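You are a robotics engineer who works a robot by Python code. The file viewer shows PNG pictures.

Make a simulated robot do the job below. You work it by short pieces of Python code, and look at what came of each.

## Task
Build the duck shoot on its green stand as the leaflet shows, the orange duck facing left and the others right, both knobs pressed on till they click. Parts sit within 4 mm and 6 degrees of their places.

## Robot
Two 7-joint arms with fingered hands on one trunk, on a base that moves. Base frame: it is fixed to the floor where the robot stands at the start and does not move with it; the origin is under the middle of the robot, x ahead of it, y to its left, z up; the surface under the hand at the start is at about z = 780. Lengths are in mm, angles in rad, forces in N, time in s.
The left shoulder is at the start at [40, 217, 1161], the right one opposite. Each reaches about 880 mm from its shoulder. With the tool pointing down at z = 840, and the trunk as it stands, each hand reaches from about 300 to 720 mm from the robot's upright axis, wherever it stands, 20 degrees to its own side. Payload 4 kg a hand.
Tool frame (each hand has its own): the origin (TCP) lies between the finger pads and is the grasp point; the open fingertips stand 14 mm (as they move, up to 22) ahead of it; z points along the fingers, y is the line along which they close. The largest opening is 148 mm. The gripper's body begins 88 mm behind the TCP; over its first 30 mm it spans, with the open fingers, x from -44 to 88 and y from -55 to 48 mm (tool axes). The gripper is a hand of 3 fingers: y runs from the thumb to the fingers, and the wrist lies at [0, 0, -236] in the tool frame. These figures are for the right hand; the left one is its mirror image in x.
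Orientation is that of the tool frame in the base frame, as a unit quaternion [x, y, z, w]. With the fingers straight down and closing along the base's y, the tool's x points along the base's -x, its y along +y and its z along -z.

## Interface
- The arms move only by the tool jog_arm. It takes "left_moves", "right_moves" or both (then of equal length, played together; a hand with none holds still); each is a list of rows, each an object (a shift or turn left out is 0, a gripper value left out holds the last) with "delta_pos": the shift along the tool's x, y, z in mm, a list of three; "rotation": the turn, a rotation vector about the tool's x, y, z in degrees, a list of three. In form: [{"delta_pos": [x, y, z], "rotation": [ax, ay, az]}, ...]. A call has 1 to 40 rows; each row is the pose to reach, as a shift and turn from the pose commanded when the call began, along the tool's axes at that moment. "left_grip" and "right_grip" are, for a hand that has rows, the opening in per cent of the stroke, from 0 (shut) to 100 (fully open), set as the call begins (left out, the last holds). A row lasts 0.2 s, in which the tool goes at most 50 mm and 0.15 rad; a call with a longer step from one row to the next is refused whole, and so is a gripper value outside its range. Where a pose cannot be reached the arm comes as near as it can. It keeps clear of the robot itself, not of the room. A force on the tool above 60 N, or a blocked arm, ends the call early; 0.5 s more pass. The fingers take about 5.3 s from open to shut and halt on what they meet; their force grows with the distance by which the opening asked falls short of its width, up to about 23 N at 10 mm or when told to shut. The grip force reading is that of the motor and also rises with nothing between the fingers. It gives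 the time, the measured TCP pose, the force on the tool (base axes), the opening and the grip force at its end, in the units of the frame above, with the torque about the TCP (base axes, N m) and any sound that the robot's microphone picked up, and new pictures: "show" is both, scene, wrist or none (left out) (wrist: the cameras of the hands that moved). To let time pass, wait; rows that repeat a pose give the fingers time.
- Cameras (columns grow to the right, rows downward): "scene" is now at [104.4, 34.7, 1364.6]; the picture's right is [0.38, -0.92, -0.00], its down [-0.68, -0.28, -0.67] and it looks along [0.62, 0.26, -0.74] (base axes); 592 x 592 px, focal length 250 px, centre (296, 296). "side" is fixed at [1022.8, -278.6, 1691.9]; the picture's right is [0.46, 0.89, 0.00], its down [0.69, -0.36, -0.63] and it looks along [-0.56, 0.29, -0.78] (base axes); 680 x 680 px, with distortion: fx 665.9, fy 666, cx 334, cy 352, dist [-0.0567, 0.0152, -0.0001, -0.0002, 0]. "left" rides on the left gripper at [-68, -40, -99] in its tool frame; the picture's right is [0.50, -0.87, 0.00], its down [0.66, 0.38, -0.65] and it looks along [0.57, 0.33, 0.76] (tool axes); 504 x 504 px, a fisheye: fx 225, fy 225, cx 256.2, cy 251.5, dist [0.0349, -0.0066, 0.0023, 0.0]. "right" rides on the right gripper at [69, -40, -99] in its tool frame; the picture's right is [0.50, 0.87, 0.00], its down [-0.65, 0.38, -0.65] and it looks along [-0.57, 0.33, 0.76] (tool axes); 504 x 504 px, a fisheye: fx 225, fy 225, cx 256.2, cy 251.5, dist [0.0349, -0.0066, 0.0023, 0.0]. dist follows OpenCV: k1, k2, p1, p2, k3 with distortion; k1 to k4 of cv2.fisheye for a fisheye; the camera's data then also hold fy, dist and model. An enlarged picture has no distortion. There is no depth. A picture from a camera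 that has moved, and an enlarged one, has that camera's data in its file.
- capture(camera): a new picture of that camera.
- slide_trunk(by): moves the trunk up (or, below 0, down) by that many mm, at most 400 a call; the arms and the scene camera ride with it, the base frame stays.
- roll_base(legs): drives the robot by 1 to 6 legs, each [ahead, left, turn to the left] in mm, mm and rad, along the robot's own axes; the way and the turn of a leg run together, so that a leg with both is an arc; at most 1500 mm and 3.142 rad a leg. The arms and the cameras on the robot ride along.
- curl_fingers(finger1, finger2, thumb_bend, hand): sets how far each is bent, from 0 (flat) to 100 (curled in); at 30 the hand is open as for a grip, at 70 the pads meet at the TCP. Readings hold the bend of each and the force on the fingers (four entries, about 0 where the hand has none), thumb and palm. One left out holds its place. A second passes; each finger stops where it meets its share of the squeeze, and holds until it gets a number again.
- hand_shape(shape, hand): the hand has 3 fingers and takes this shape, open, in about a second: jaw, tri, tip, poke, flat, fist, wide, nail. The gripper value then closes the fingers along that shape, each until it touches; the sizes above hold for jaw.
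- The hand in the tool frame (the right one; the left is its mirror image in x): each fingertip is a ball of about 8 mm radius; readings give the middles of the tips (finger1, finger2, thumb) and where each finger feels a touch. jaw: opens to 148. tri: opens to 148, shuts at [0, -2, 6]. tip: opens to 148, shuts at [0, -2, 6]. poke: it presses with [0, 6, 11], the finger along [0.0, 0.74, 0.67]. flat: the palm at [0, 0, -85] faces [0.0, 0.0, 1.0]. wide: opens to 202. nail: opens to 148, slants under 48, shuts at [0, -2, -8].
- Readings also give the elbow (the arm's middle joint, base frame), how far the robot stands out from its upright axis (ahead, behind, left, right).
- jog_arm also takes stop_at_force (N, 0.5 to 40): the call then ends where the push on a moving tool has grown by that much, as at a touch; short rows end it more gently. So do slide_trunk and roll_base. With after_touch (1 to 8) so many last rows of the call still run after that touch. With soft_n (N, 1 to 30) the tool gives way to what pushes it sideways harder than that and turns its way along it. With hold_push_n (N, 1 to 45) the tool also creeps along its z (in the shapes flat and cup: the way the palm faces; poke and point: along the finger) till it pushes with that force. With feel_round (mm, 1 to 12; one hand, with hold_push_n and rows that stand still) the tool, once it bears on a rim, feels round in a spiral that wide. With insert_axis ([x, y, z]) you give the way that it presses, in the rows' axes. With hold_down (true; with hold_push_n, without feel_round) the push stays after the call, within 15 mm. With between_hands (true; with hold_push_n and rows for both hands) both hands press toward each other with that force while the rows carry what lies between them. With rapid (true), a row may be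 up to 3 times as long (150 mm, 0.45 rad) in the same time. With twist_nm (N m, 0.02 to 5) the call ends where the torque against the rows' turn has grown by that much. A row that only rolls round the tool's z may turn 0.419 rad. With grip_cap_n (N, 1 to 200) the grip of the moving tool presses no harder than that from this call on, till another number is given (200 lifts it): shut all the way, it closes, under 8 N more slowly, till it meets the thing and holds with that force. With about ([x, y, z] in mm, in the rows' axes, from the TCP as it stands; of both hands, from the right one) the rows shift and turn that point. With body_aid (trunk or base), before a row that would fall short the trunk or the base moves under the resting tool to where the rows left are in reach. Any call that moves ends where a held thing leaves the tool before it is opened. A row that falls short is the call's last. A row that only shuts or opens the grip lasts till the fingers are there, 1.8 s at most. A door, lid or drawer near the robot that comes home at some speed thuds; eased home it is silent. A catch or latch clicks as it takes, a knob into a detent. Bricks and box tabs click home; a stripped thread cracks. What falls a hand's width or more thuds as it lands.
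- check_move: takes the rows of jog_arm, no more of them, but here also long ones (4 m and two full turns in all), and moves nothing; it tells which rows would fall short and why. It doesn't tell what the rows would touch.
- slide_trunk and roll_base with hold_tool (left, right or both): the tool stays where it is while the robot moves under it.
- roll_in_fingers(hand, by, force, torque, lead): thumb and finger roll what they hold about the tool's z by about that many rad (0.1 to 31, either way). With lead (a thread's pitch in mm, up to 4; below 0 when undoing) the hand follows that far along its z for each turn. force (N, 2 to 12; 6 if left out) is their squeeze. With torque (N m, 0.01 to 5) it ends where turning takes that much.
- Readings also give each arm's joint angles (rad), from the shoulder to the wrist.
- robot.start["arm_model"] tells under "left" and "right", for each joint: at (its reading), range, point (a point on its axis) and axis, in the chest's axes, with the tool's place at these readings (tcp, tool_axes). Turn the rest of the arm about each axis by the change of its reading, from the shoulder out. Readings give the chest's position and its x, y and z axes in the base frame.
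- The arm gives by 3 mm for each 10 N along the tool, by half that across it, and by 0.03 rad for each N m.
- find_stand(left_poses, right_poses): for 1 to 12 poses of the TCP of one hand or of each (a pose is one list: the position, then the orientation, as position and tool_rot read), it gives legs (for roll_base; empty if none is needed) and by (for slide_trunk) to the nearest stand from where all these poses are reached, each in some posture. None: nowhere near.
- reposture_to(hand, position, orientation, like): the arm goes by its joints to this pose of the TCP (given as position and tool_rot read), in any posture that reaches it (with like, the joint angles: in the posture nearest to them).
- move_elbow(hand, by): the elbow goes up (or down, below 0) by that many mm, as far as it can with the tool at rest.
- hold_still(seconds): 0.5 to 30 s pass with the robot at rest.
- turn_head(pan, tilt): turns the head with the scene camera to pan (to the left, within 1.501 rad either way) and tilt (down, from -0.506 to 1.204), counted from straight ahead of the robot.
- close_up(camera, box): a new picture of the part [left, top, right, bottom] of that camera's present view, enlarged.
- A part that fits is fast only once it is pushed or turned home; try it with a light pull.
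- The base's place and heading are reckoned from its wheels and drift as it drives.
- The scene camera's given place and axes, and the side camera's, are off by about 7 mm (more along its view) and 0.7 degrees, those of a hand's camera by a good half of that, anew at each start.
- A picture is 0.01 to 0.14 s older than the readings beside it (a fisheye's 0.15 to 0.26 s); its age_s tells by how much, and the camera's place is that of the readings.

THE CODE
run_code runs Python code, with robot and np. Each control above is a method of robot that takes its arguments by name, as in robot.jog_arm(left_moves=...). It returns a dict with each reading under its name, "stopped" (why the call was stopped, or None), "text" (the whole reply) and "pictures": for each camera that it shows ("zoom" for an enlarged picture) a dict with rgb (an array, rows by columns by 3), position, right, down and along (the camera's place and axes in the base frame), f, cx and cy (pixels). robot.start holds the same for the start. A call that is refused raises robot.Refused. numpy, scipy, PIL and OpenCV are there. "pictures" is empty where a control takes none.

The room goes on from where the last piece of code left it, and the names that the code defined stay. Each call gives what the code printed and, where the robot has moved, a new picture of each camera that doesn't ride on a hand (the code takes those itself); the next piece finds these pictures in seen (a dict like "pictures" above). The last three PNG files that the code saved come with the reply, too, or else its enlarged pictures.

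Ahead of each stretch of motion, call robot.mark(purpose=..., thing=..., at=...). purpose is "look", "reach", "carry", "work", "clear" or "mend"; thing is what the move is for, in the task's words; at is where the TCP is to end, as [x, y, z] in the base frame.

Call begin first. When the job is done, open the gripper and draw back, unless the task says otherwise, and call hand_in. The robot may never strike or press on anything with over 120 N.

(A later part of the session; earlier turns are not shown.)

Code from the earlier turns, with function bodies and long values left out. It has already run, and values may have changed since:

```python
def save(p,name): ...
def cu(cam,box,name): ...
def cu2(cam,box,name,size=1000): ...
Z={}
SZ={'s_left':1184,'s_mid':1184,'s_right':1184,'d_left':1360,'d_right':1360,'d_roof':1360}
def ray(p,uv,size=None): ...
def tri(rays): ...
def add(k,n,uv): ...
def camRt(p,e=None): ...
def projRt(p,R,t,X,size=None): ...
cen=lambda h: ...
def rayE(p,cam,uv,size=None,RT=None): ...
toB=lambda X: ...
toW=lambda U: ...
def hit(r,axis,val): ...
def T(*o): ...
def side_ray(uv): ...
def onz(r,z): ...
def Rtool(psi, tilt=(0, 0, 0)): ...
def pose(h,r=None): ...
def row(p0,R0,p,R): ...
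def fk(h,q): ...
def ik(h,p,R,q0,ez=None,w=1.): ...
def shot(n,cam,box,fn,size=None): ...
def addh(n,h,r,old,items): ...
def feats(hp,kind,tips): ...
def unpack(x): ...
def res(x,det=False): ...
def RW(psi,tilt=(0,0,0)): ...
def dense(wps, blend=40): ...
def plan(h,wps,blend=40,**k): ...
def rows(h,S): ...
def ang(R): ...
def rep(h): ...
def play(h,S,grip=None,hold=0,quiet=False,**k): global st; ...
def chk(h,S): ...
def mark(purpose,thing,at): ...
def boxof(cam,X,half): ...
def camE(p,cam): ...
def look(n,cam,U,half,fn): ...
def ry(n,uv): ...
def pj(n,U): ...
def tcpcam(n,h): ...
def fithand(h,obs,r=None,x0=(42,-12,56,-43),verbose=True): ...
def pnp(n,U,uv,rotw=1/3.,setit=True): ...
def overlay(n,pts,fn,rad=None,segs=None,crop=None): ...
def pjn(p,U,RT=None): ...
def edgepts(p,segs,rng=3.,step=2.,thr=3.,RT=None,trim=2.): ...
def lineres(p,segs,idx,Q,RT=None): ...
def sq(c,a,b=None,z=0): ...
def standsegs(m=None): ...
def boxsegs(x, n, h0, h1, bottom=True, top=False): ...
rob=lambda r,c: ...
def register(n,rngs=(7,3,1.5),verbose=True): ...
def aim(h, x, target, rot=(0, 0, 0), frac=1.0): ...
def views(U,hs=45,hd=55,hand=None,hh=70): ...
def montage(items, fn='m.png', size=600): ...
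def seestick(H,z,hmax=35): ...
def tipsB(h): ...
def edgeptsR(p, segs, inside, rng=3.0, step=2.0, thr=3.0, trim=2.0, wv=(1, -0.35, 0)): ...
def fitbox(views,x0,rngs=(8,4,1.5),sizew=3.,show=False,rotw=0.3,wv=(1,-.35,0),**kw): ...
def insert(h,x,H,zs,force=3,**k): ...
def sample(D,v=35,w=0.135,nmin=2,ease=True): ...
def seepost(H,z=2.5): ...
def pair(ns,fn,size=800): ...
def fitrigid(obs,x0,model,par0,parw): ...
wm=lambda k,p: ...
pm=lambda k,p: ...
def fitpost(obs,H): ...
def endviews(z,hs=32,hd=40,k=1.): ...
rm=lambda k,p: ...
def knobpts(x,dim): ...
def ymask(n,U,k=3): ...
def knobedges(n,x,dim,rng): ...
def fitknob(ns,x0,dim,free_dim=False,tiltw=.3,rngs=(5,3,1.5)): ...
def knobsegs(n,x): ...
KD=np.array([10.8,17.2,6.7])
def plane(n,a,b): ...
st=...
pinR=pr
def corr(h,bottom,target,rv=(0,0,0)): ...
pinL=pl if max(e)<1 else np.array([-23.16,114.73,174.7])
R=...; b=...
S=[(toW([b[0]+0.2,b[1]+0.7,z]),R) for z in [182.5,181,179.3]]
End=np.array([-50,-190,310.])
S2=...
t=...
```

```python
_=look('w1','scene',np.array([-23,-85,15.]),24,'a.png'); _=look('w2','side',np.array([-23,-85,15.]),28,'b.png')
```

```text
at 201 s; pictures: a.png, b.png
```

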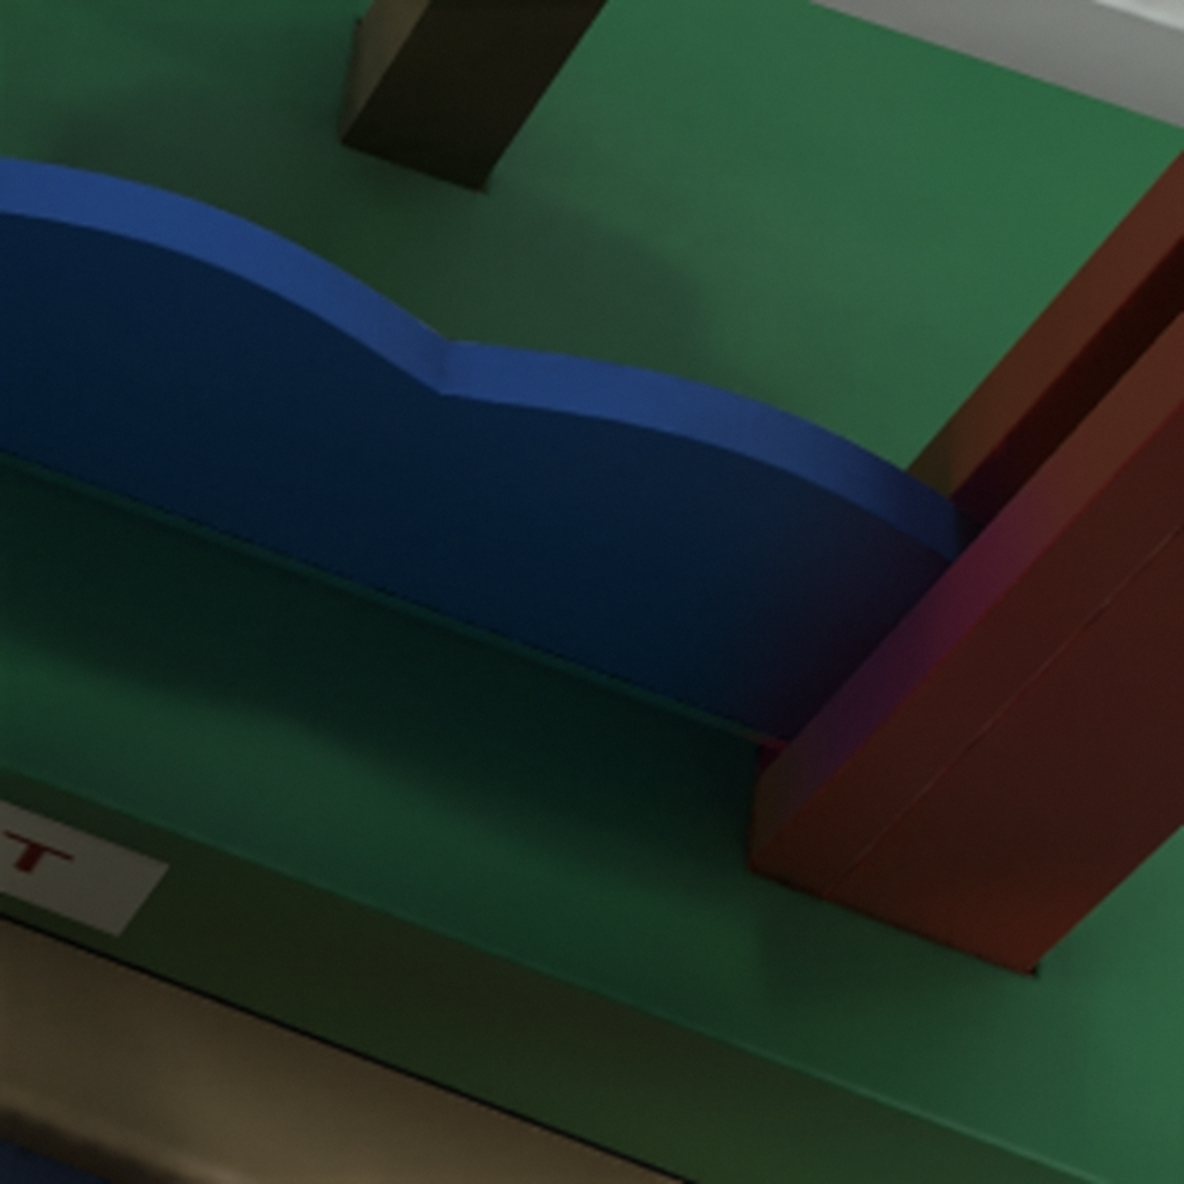

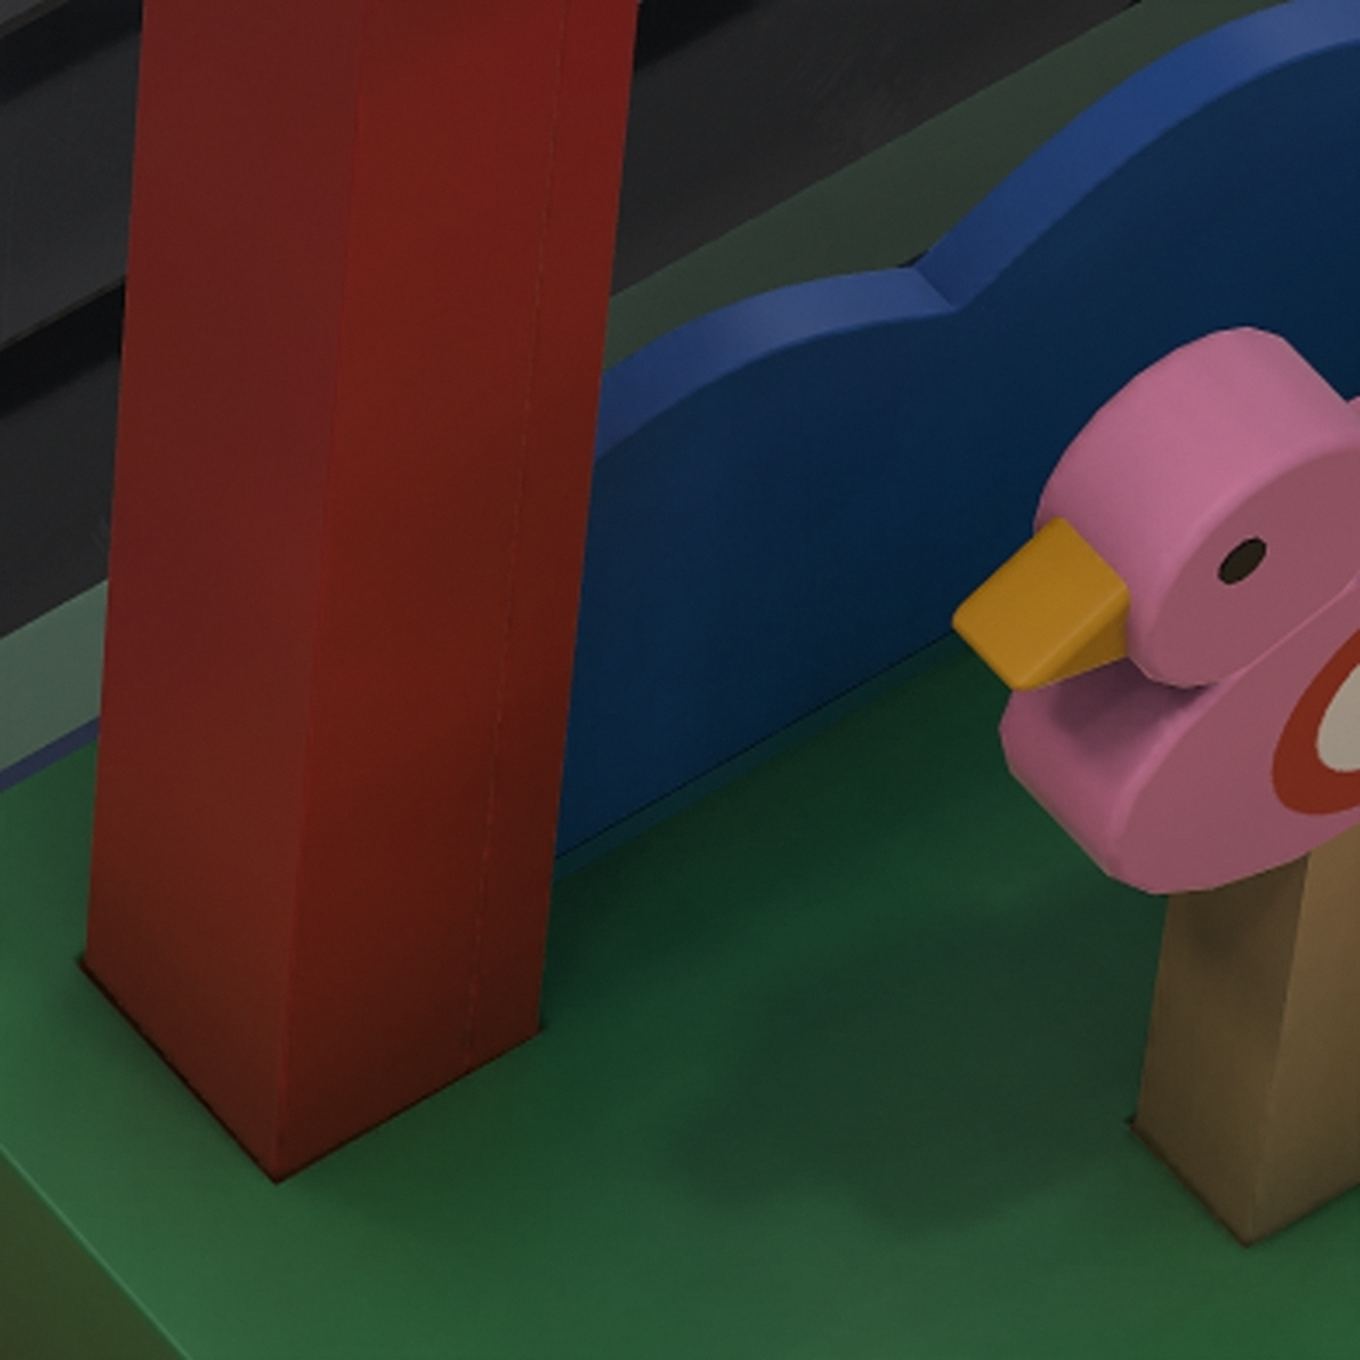

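```python
cf=T(('w1',(444,393)),('w2',(914,267)))[0]; cb=T(('w1',(452,341)),('w2',(956,307)))[0]; print(cf,cb)
for p in [(2,449),(400,601),(755,735)]: print('front',hit(ry('w1',p),0,cf[0]))
for p in [(557,858),(750,748),(950,634)]: print('back',hit(ry('w2',p),0,cb[0]))
print('post foot',hit(ry('w2',(276,1185)),2,0),hit(ry('w2',(78,963)),2,0),hit(ry('w1',(1038,977)),2,0))
```

```text
[-25.29 -65.89  42.2 ] [-20.86 -65.9   42.46]
front [-25.29 -39.1    5.01]
front [-25.29 -72.69   4.03]
front [ -25.29 -101.74    3.47]
back [-20.86 -96.32   4.92]
back [-20.86 -79.85   4.86]
back [-20.86 -62.59   4.8 ]
post foot [ -12.62 -125.89    0.  ] [ -35.01 -125.76    0.  ] [ -34.95 -125.93    0.  ]
at 201 s; pictures: none, as the robot has not moved
```

```python
cands=[k for k,v in globals().items() if isinstance(v,dict) and 'si45' in v]
print(cands)
D=globals()[cands[0]]
for k,v in D.items():
    try: print(k, v['st']['clock'] if 'st' in v else None, round(v['f']), end=' | ')
    except Exception as e: print(k,'?',end=' | ')
```

```text
['Z', 'SZ', 'CAM']
s_left None 1481 | s_mid None 1481 | s_right None 1481 | d_left None 2612 | d_right None 2649 | d_roof None 2339 | left0 None 225 | right0 None 225 | l_st None 212 | l_po None 375 | r_st None 385 | d_rh None 2646 | d_lh None 2925 | s_rh None 1139 | s2_l None 1234 | s2_r None 1097 | r2 None 189 | d2_rh None 2593 | r2_f None 172 | l2 None 118 | s3 6.7 1347 | d3 6.7 3761 | r3 6.7 384 | s4 10.1 1646 | d4 10.1 4102 | r4 10.1 548 | s5 13.6 1646 | d5 13.6 4073 | r5 13.6 698 | sc11 14.8 1646 | si11 14.8 4073 | sc12 18.2 1646 | si12 18.2 4073 | s6 23.4 1646 | d6 23.4 3753 | sc13 30.8 1347 | si13 30.8 3460 | sc14 32.1 1646 | si14 32.1 4089 | sc15 36.2 1646 | si15 36.2 4089 | sc16 50.4 1481 | si16 50.4 3756 | sc17 51.7 1646 | si17 51.7 4098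 | sc18 55.8 1646 | si18 55.8 4098 | s7 62.3 1347 | d7 62.3 3682 | r7 62.3 463 | s8 65.0 1347 | d8 65.0 3698 | r8 65.0 489 | sc19 71.3 1347 | si19 71.3 3476 | sc20 73.0 1481 | si20 73.0 3767 | sc21 73.0 1347 | si21 73.0 3476 | ri21 73.0 394 | sc22 76.5 1347 | si22 76.5 3476 | sc23 82.4 1481 | si23 82.4 3675 | sc24 84.3 1481 | si24 84.3 3680 | sc25 88.8 1347 | si25 88.8 3189 | sc26 90.2 1481 | si26 90.2 3435 | ri26 90.2 600 | sc27 93.8 1347 | si27 93.8 3437 | sc28 98.9 1481 | si28 98.9 3414 | ri28 98.9 563 | sc29 102.4 1347 | si29 102.4 3174 | ri29 102.4 566 | sc30 108.0 1852 | si30 108.0 4947 | sc31 108.0 1852 | si31 108.0 5013 | sc32 109.6 1852 | si32 109.6 4951 | sc33 109.6 1852 | si33 109.6 5018 | sc34 113.1 1852 | si34 113.1 4961 | sc35 113.1 1852 | si35 113.1 5018 | sc36 118.2 1058 | si36 118.2 2810 | ri36 118.2 317 | sc37 126.9 1234 | si37 126.9 2781 | ri37 126.9 425 | sc38 134.9 1763 | si38 134.9 4942 | sc39 134.9 1763 | si39 134.9 5018 | sc40 136.2 1763 | si40 136.2 4942 | sc41 136.2 1763 | si41 136.2 5018 | sc42 139.9 1763 | si42 139.9 4947 | sc43 139.9 1763 | si43 139.9 5018 | sckR 139.9 2469 | sikR 139.9 6428 | sckL 139.9 2469 | sikL 139.9 6320 | sc44 145.1 1852 | si44 145.1 4089 | ri44 145.1 486 | sc45 145.1 1234 | si45 145.1 3208 | ri45 145.1 307 | sc46 145.1 1234 | si46 145.1 3208 | ri46 145.1 190 | sc47 146.2 1234 | si47 146.2 3208 | ri47 146.2 180 | sc48 146.2 2469 | si48 146.2 5612 | ri48 146.2 472 | sc49 148.1 1234 | si49 148.1 3210 | ri49 148.1 713 | sc50 153.8 1852 | si50 153.8 5612 | ri50 153.8 753 | sc51 156.8 1646 | si51 156.8 4498 | ri51 156.8 683 | sc52 158.1 1646 | si52 158.1 4998 | ri52 158.1 683 | sc53 159.1 1646 | si53 159.1 4998 | ri53 159.1 699 | sc54 161.7 1646 | si54 161.7 4998 | ri54 161.7 730 | sc55 162.5 1646 | si55 162.5 4998 | ri55 162.5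 740 | sc56 163.4 1646 | si56 163.4 4998 | ri56 163.4 752 | sc57 164.3 1646 | si57 164.3 5624 | ri57 164.3 755 | sc58 167.0 1646 | si58 167.0 5624 | ri58 167.0 760 | pRs 167.5 3703 | pRd 167.5 9407 | kref 167.5 984 | sc59 171.2 2645 | si59 171.2 6639 | ri59 171.2 887 | sc60 172.4 2645 | si60 172.4 6639 | ri60 172.4 891 | sc61 175.6 2645 | si61 175.6 6639 | ri61 175.6 898 | pa 176.7 6639 | pb 177.8 6639 | kLs 179.6 3703 | kLd 179.6 8509 | pLs 179.6 3703 | pLd 179.6 9274 | wv 179.6 988 | sc62 183.4 1852 | si62 183.4 4020 | ri62 183.4 638 | sc63 185.4 2116 | si63 185.4 4419 | ri63 185.4 902 | sc64 190.4 2645 | si64 190.4 6540 | ri64 190.4 885 | sc65 191.5 2645 | si65 191.5 6540 | ri65 191.5 885 | sc66 195.0 2645 | si66 195.0 6548 | ri66 195.0 886 | qa 195.0 6548 | qb 196.0 6548 | f1 201.2 705 | f2 201.2 2138 | e1L 201.2 3703 | e2L 201.2 9274 | e1R 201.2 3703 | e2R 201.2 9407 | lf 201.2 988 | w1 201.2 3086 | w2 201.2 8065 |
at 201 s; pictures: none, as the robot has not moved
```

```python
from PIL import Image
def grid(ns,fn,s=760):
    im=Image.new('RGB',(s*2,s*((len(ns)+1)//2)))
    for i,n in enumerate(ns):
        a=(255*(Z[n]['rgb']/255.)**0.6).astype(np.uint8)
        im.paste(Image.fromarray(a).resize((s,s),Image.LANCZOS),((i%2)*s,(i//2)*s))
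    im.save(fn)
grid(['sc19','si19','sc22','si22'],'a.png')
grid(['sc25','si25','sc27','si27'],'b.png')
grid(['sc36','si36','sc29','si29'],'c.png')
```

```text
at 201 s; pictures: a.png, b.png, c.png
```

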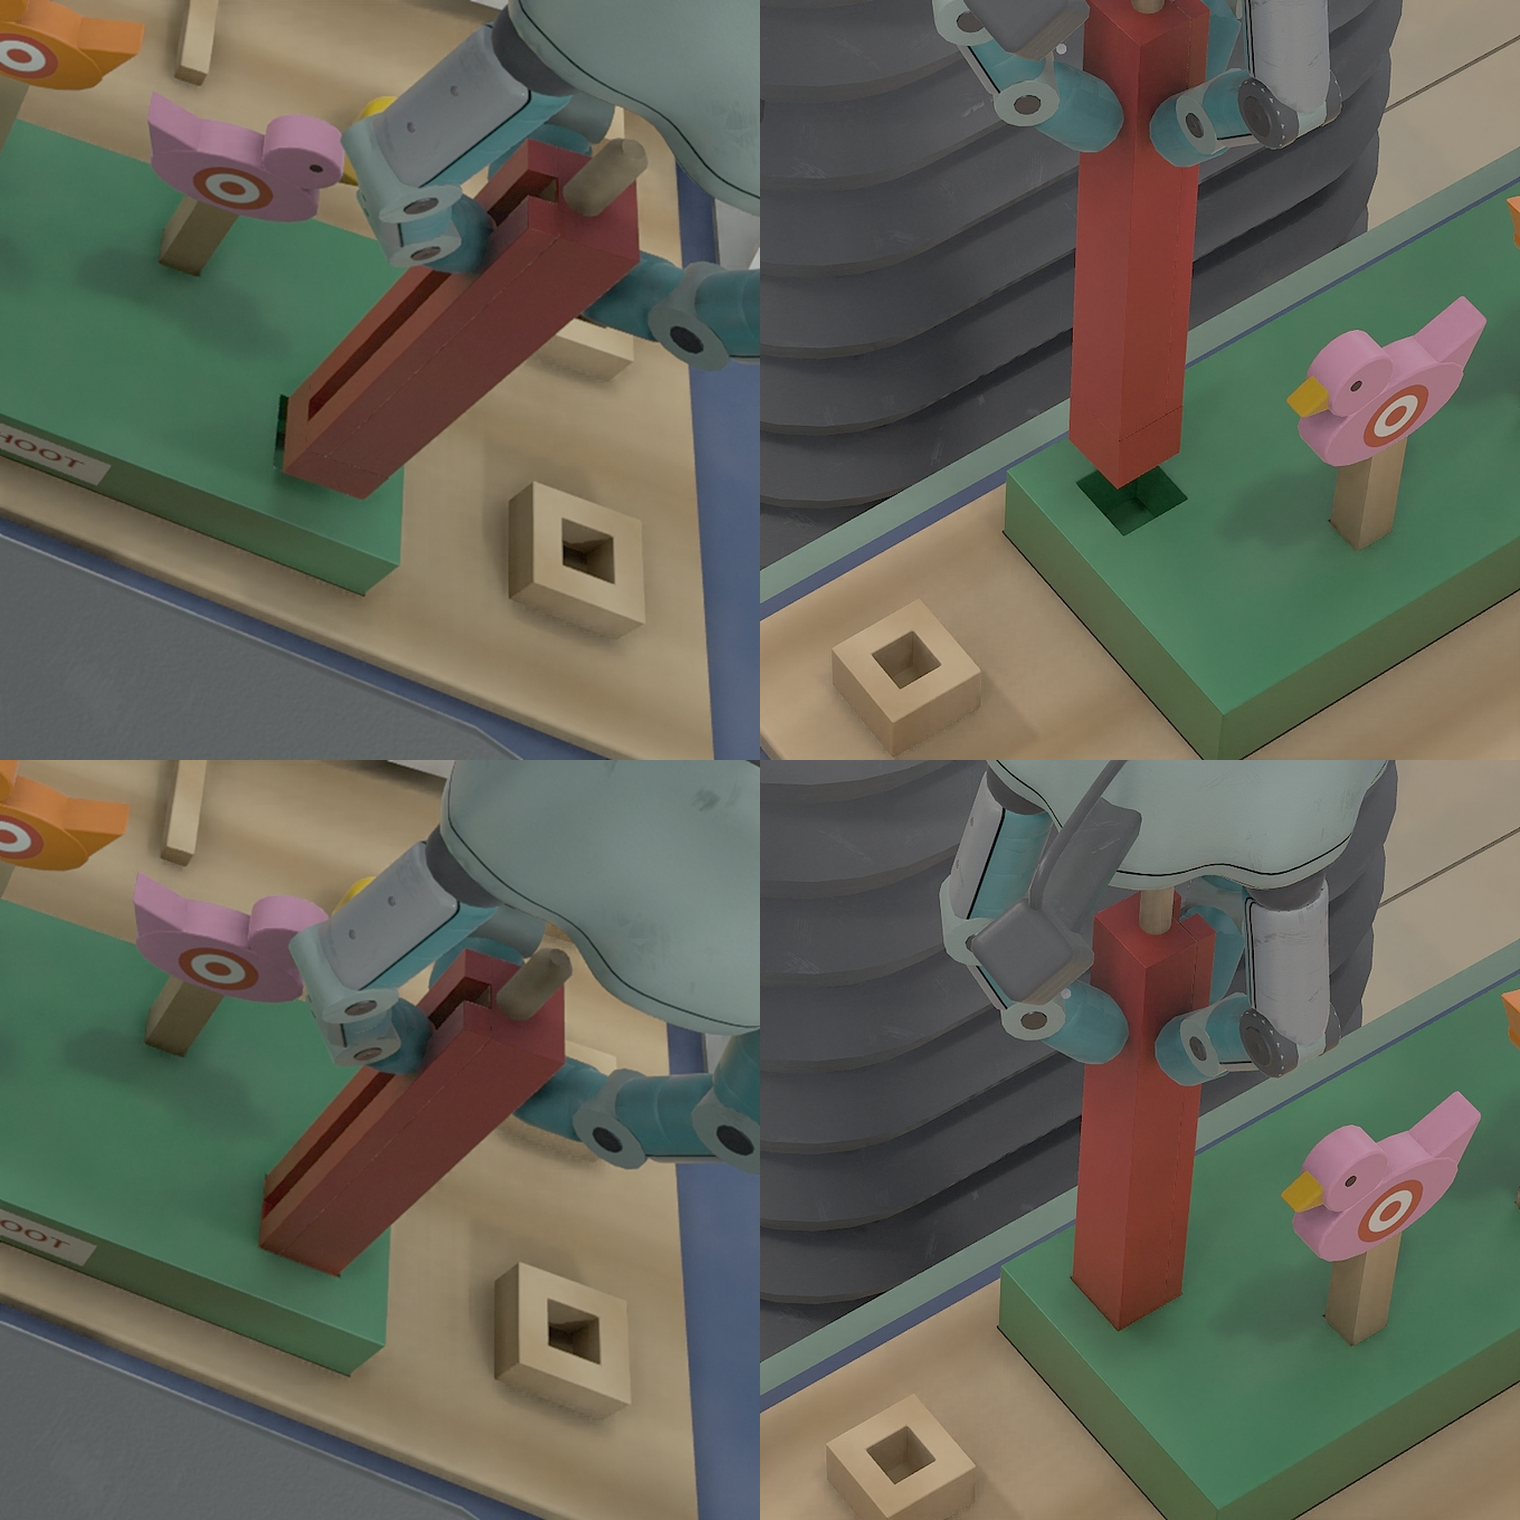

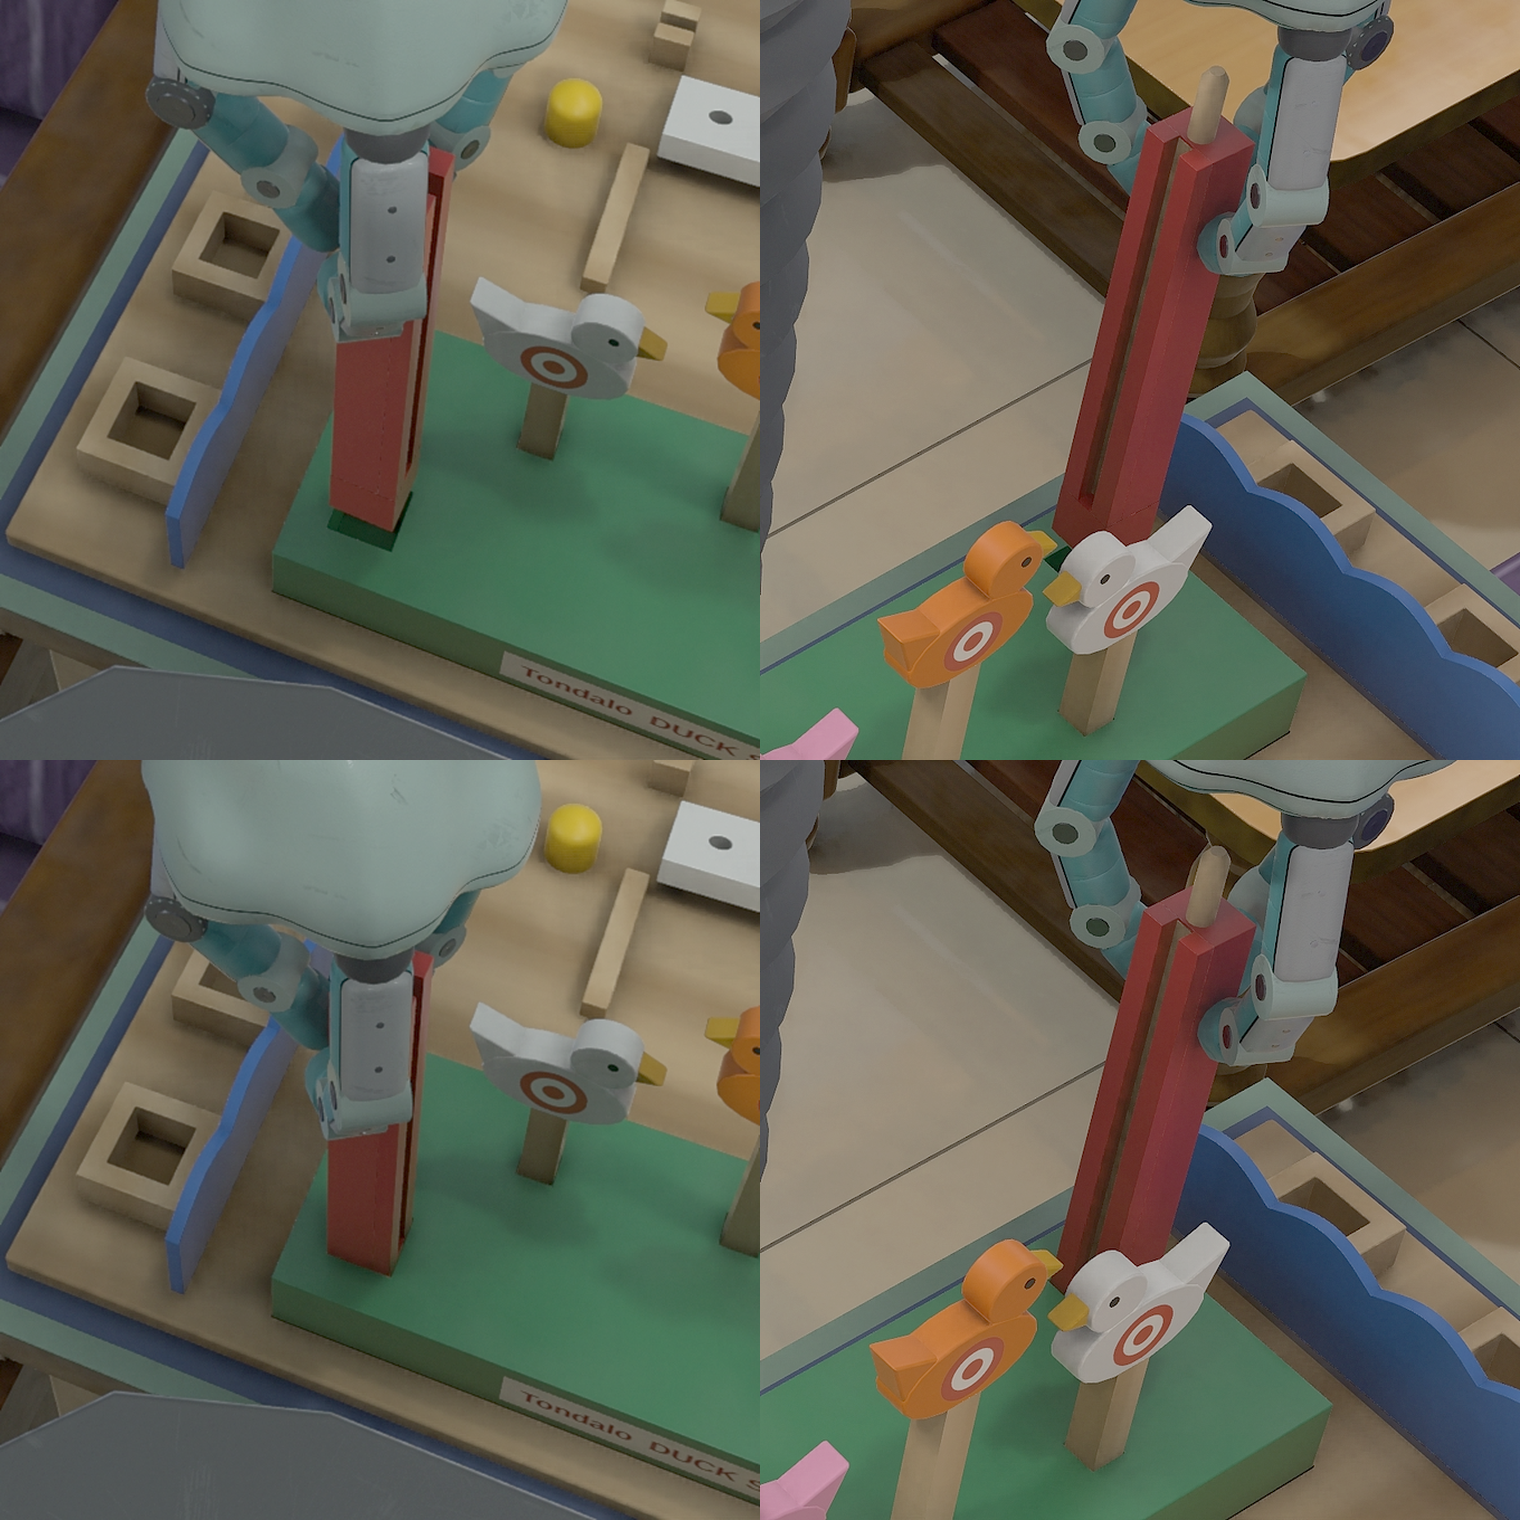

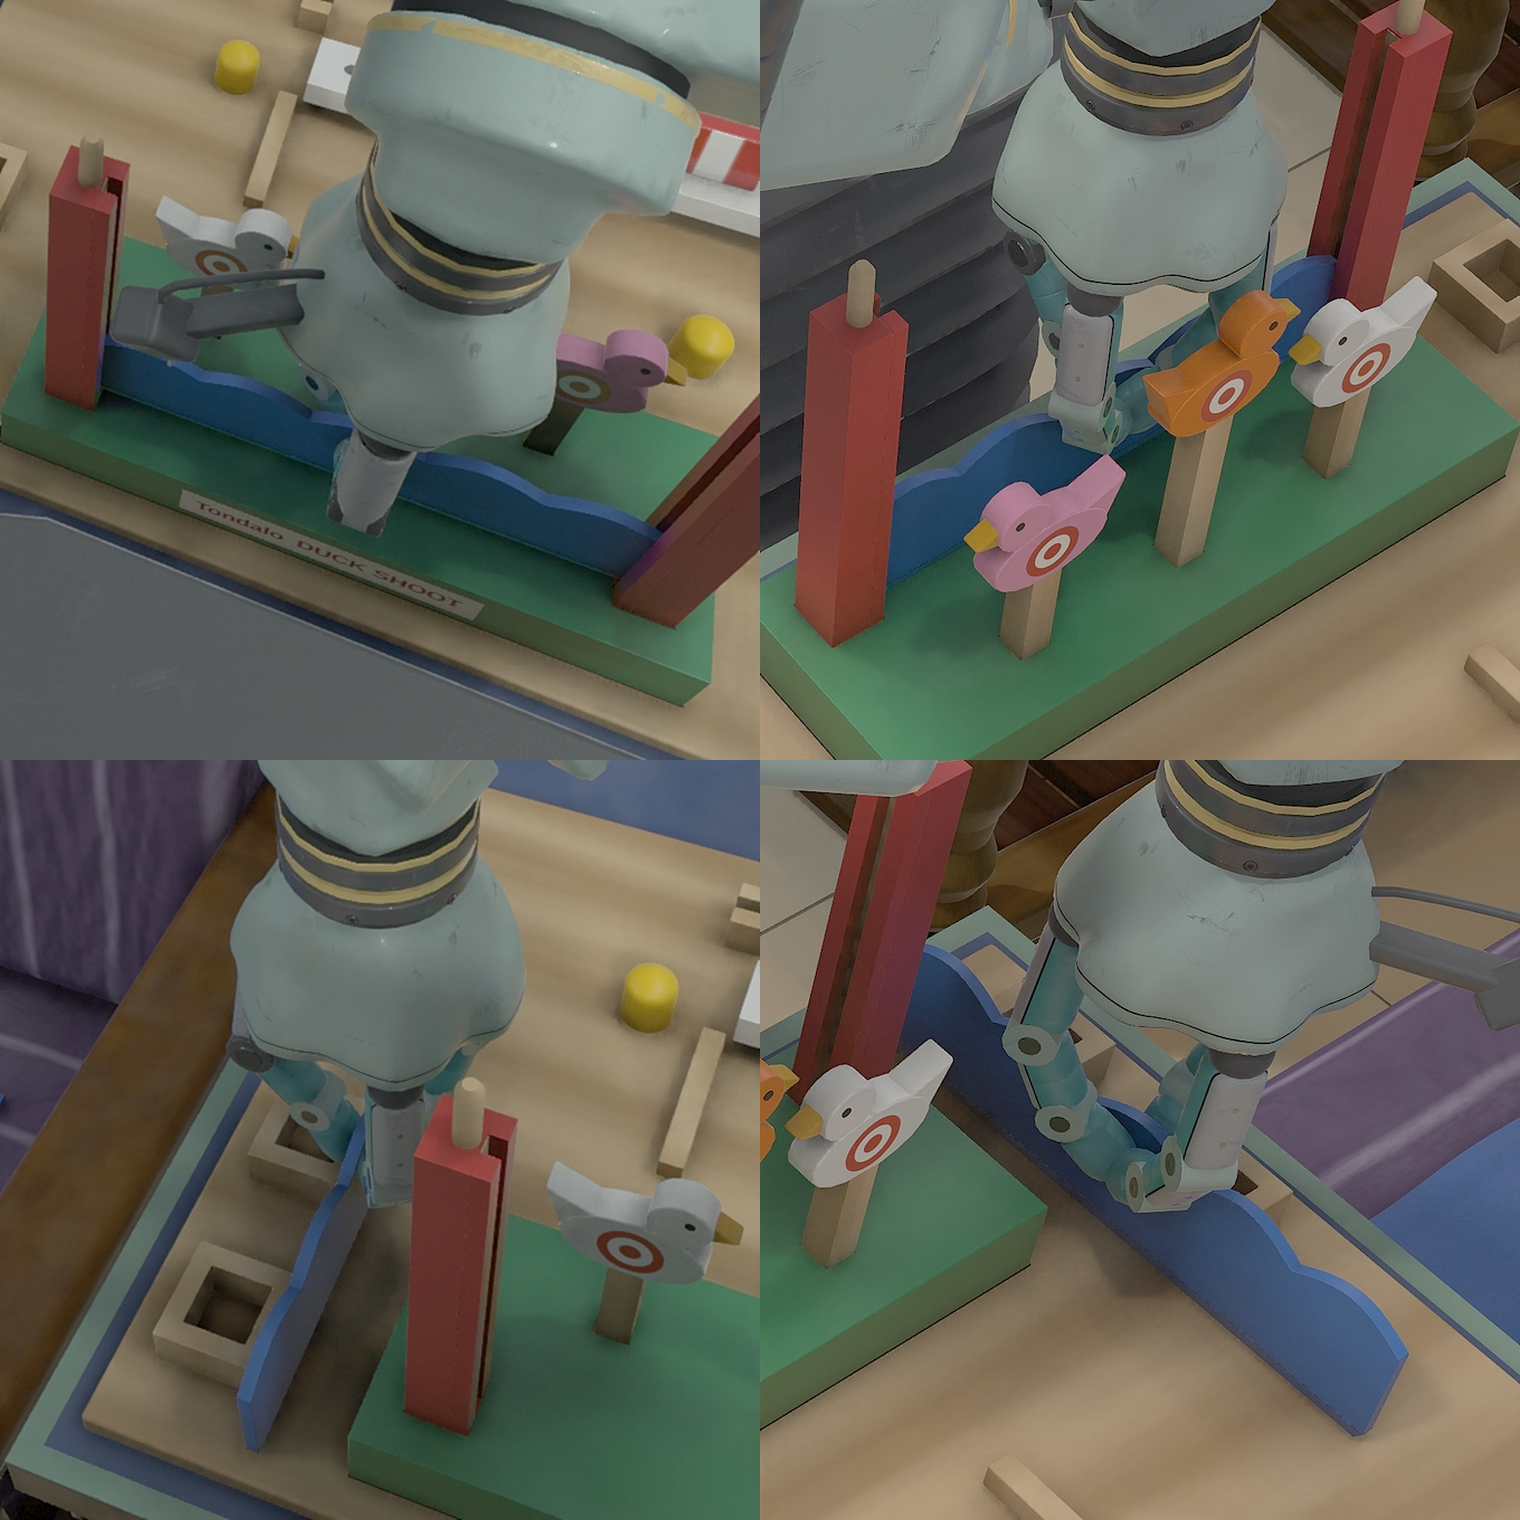

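```python
def crop(n,box,s=760,g=0.6):
    a=(255*(Z[n]['rgb']/255.)**g).astype(np.uint8); W=a.shape[1]
    return Image.fromarray(a).resize((s,s),Image.LANCZOS,box=tuple(q*W/760 for q in box))
im=Image.new('RGB',(1520,760)); im.paste(crop('si29',(500,520,690,710)),(0,0)); im.paste(crop('sc29',(160,540,350,730)),(760,0)); im.save('a.png')
grid(['sc30','si30','sc31','si31'],'b.png')
def uv(n,p): return np.array(p)*SZ[n]/760
print(SZ['sc25'],SZ['si25'])
for a_,b_ in [((222,409),(1251-760,488)),((271,305),(1346-760,567))]:
    P,e=T(('sc25',uv('sc25',a_)),('si25',uv('si25',b_))); print(P,e,'over board',P[2]+29.7)
```

```text
1184 1360
[-13.19 172.31  11.01] [0.16 0.16] over board 40.70787438260442
[ 30.26 171.98  12.23] [0.06 0.06] over board 41.92727830198289
at 201 s; pictures: a.png, b.png
```

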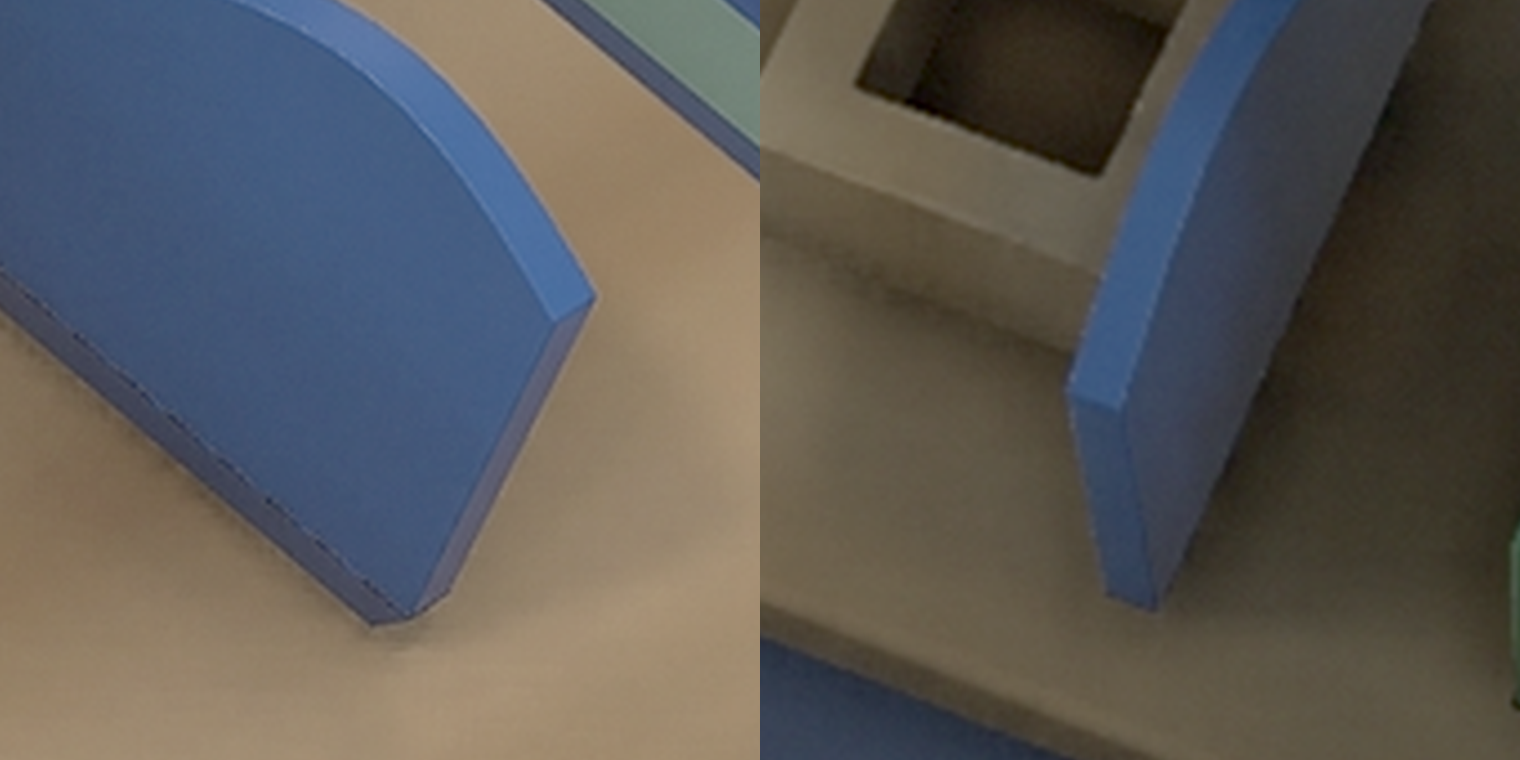

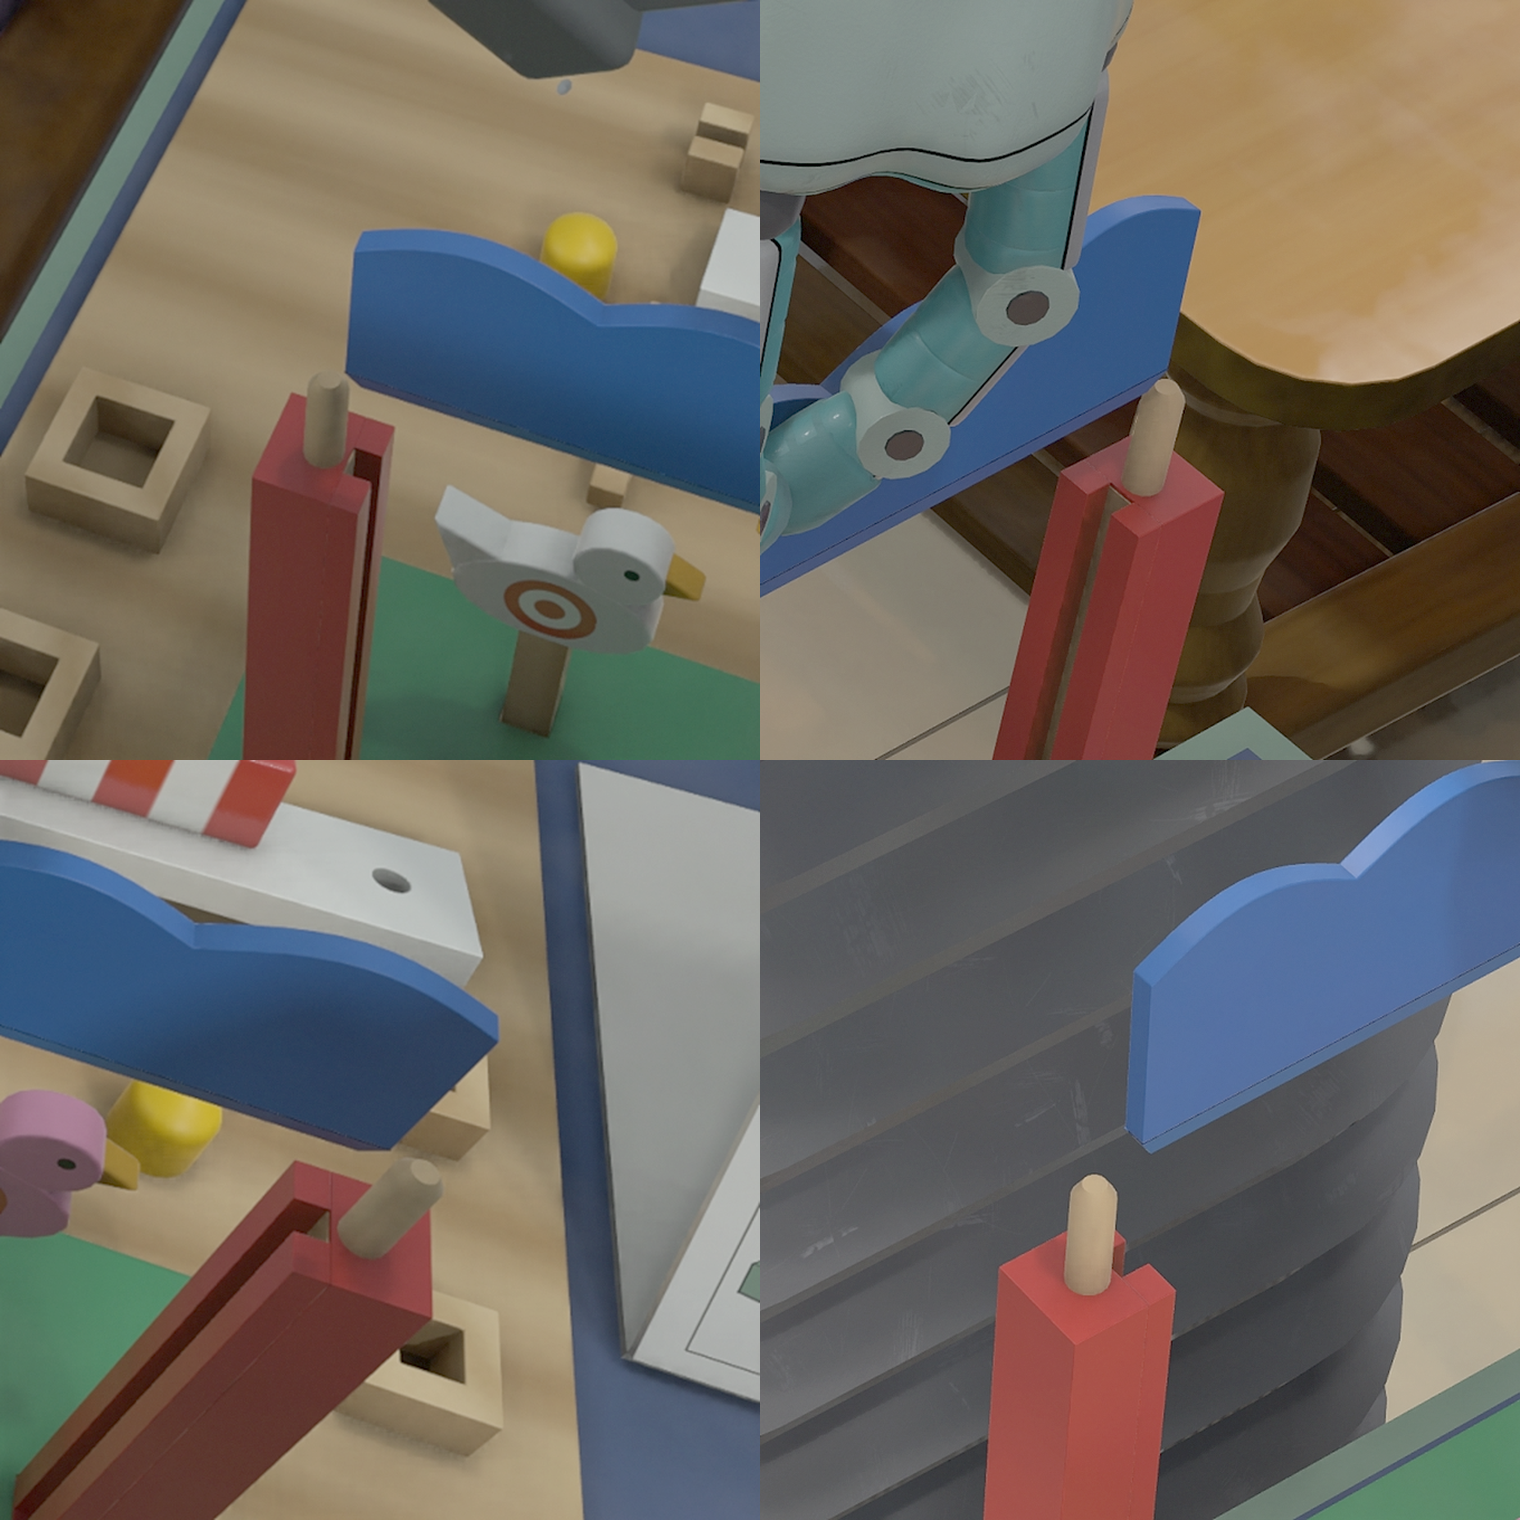

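Request:
hand_in()

```text
Handed in.
```

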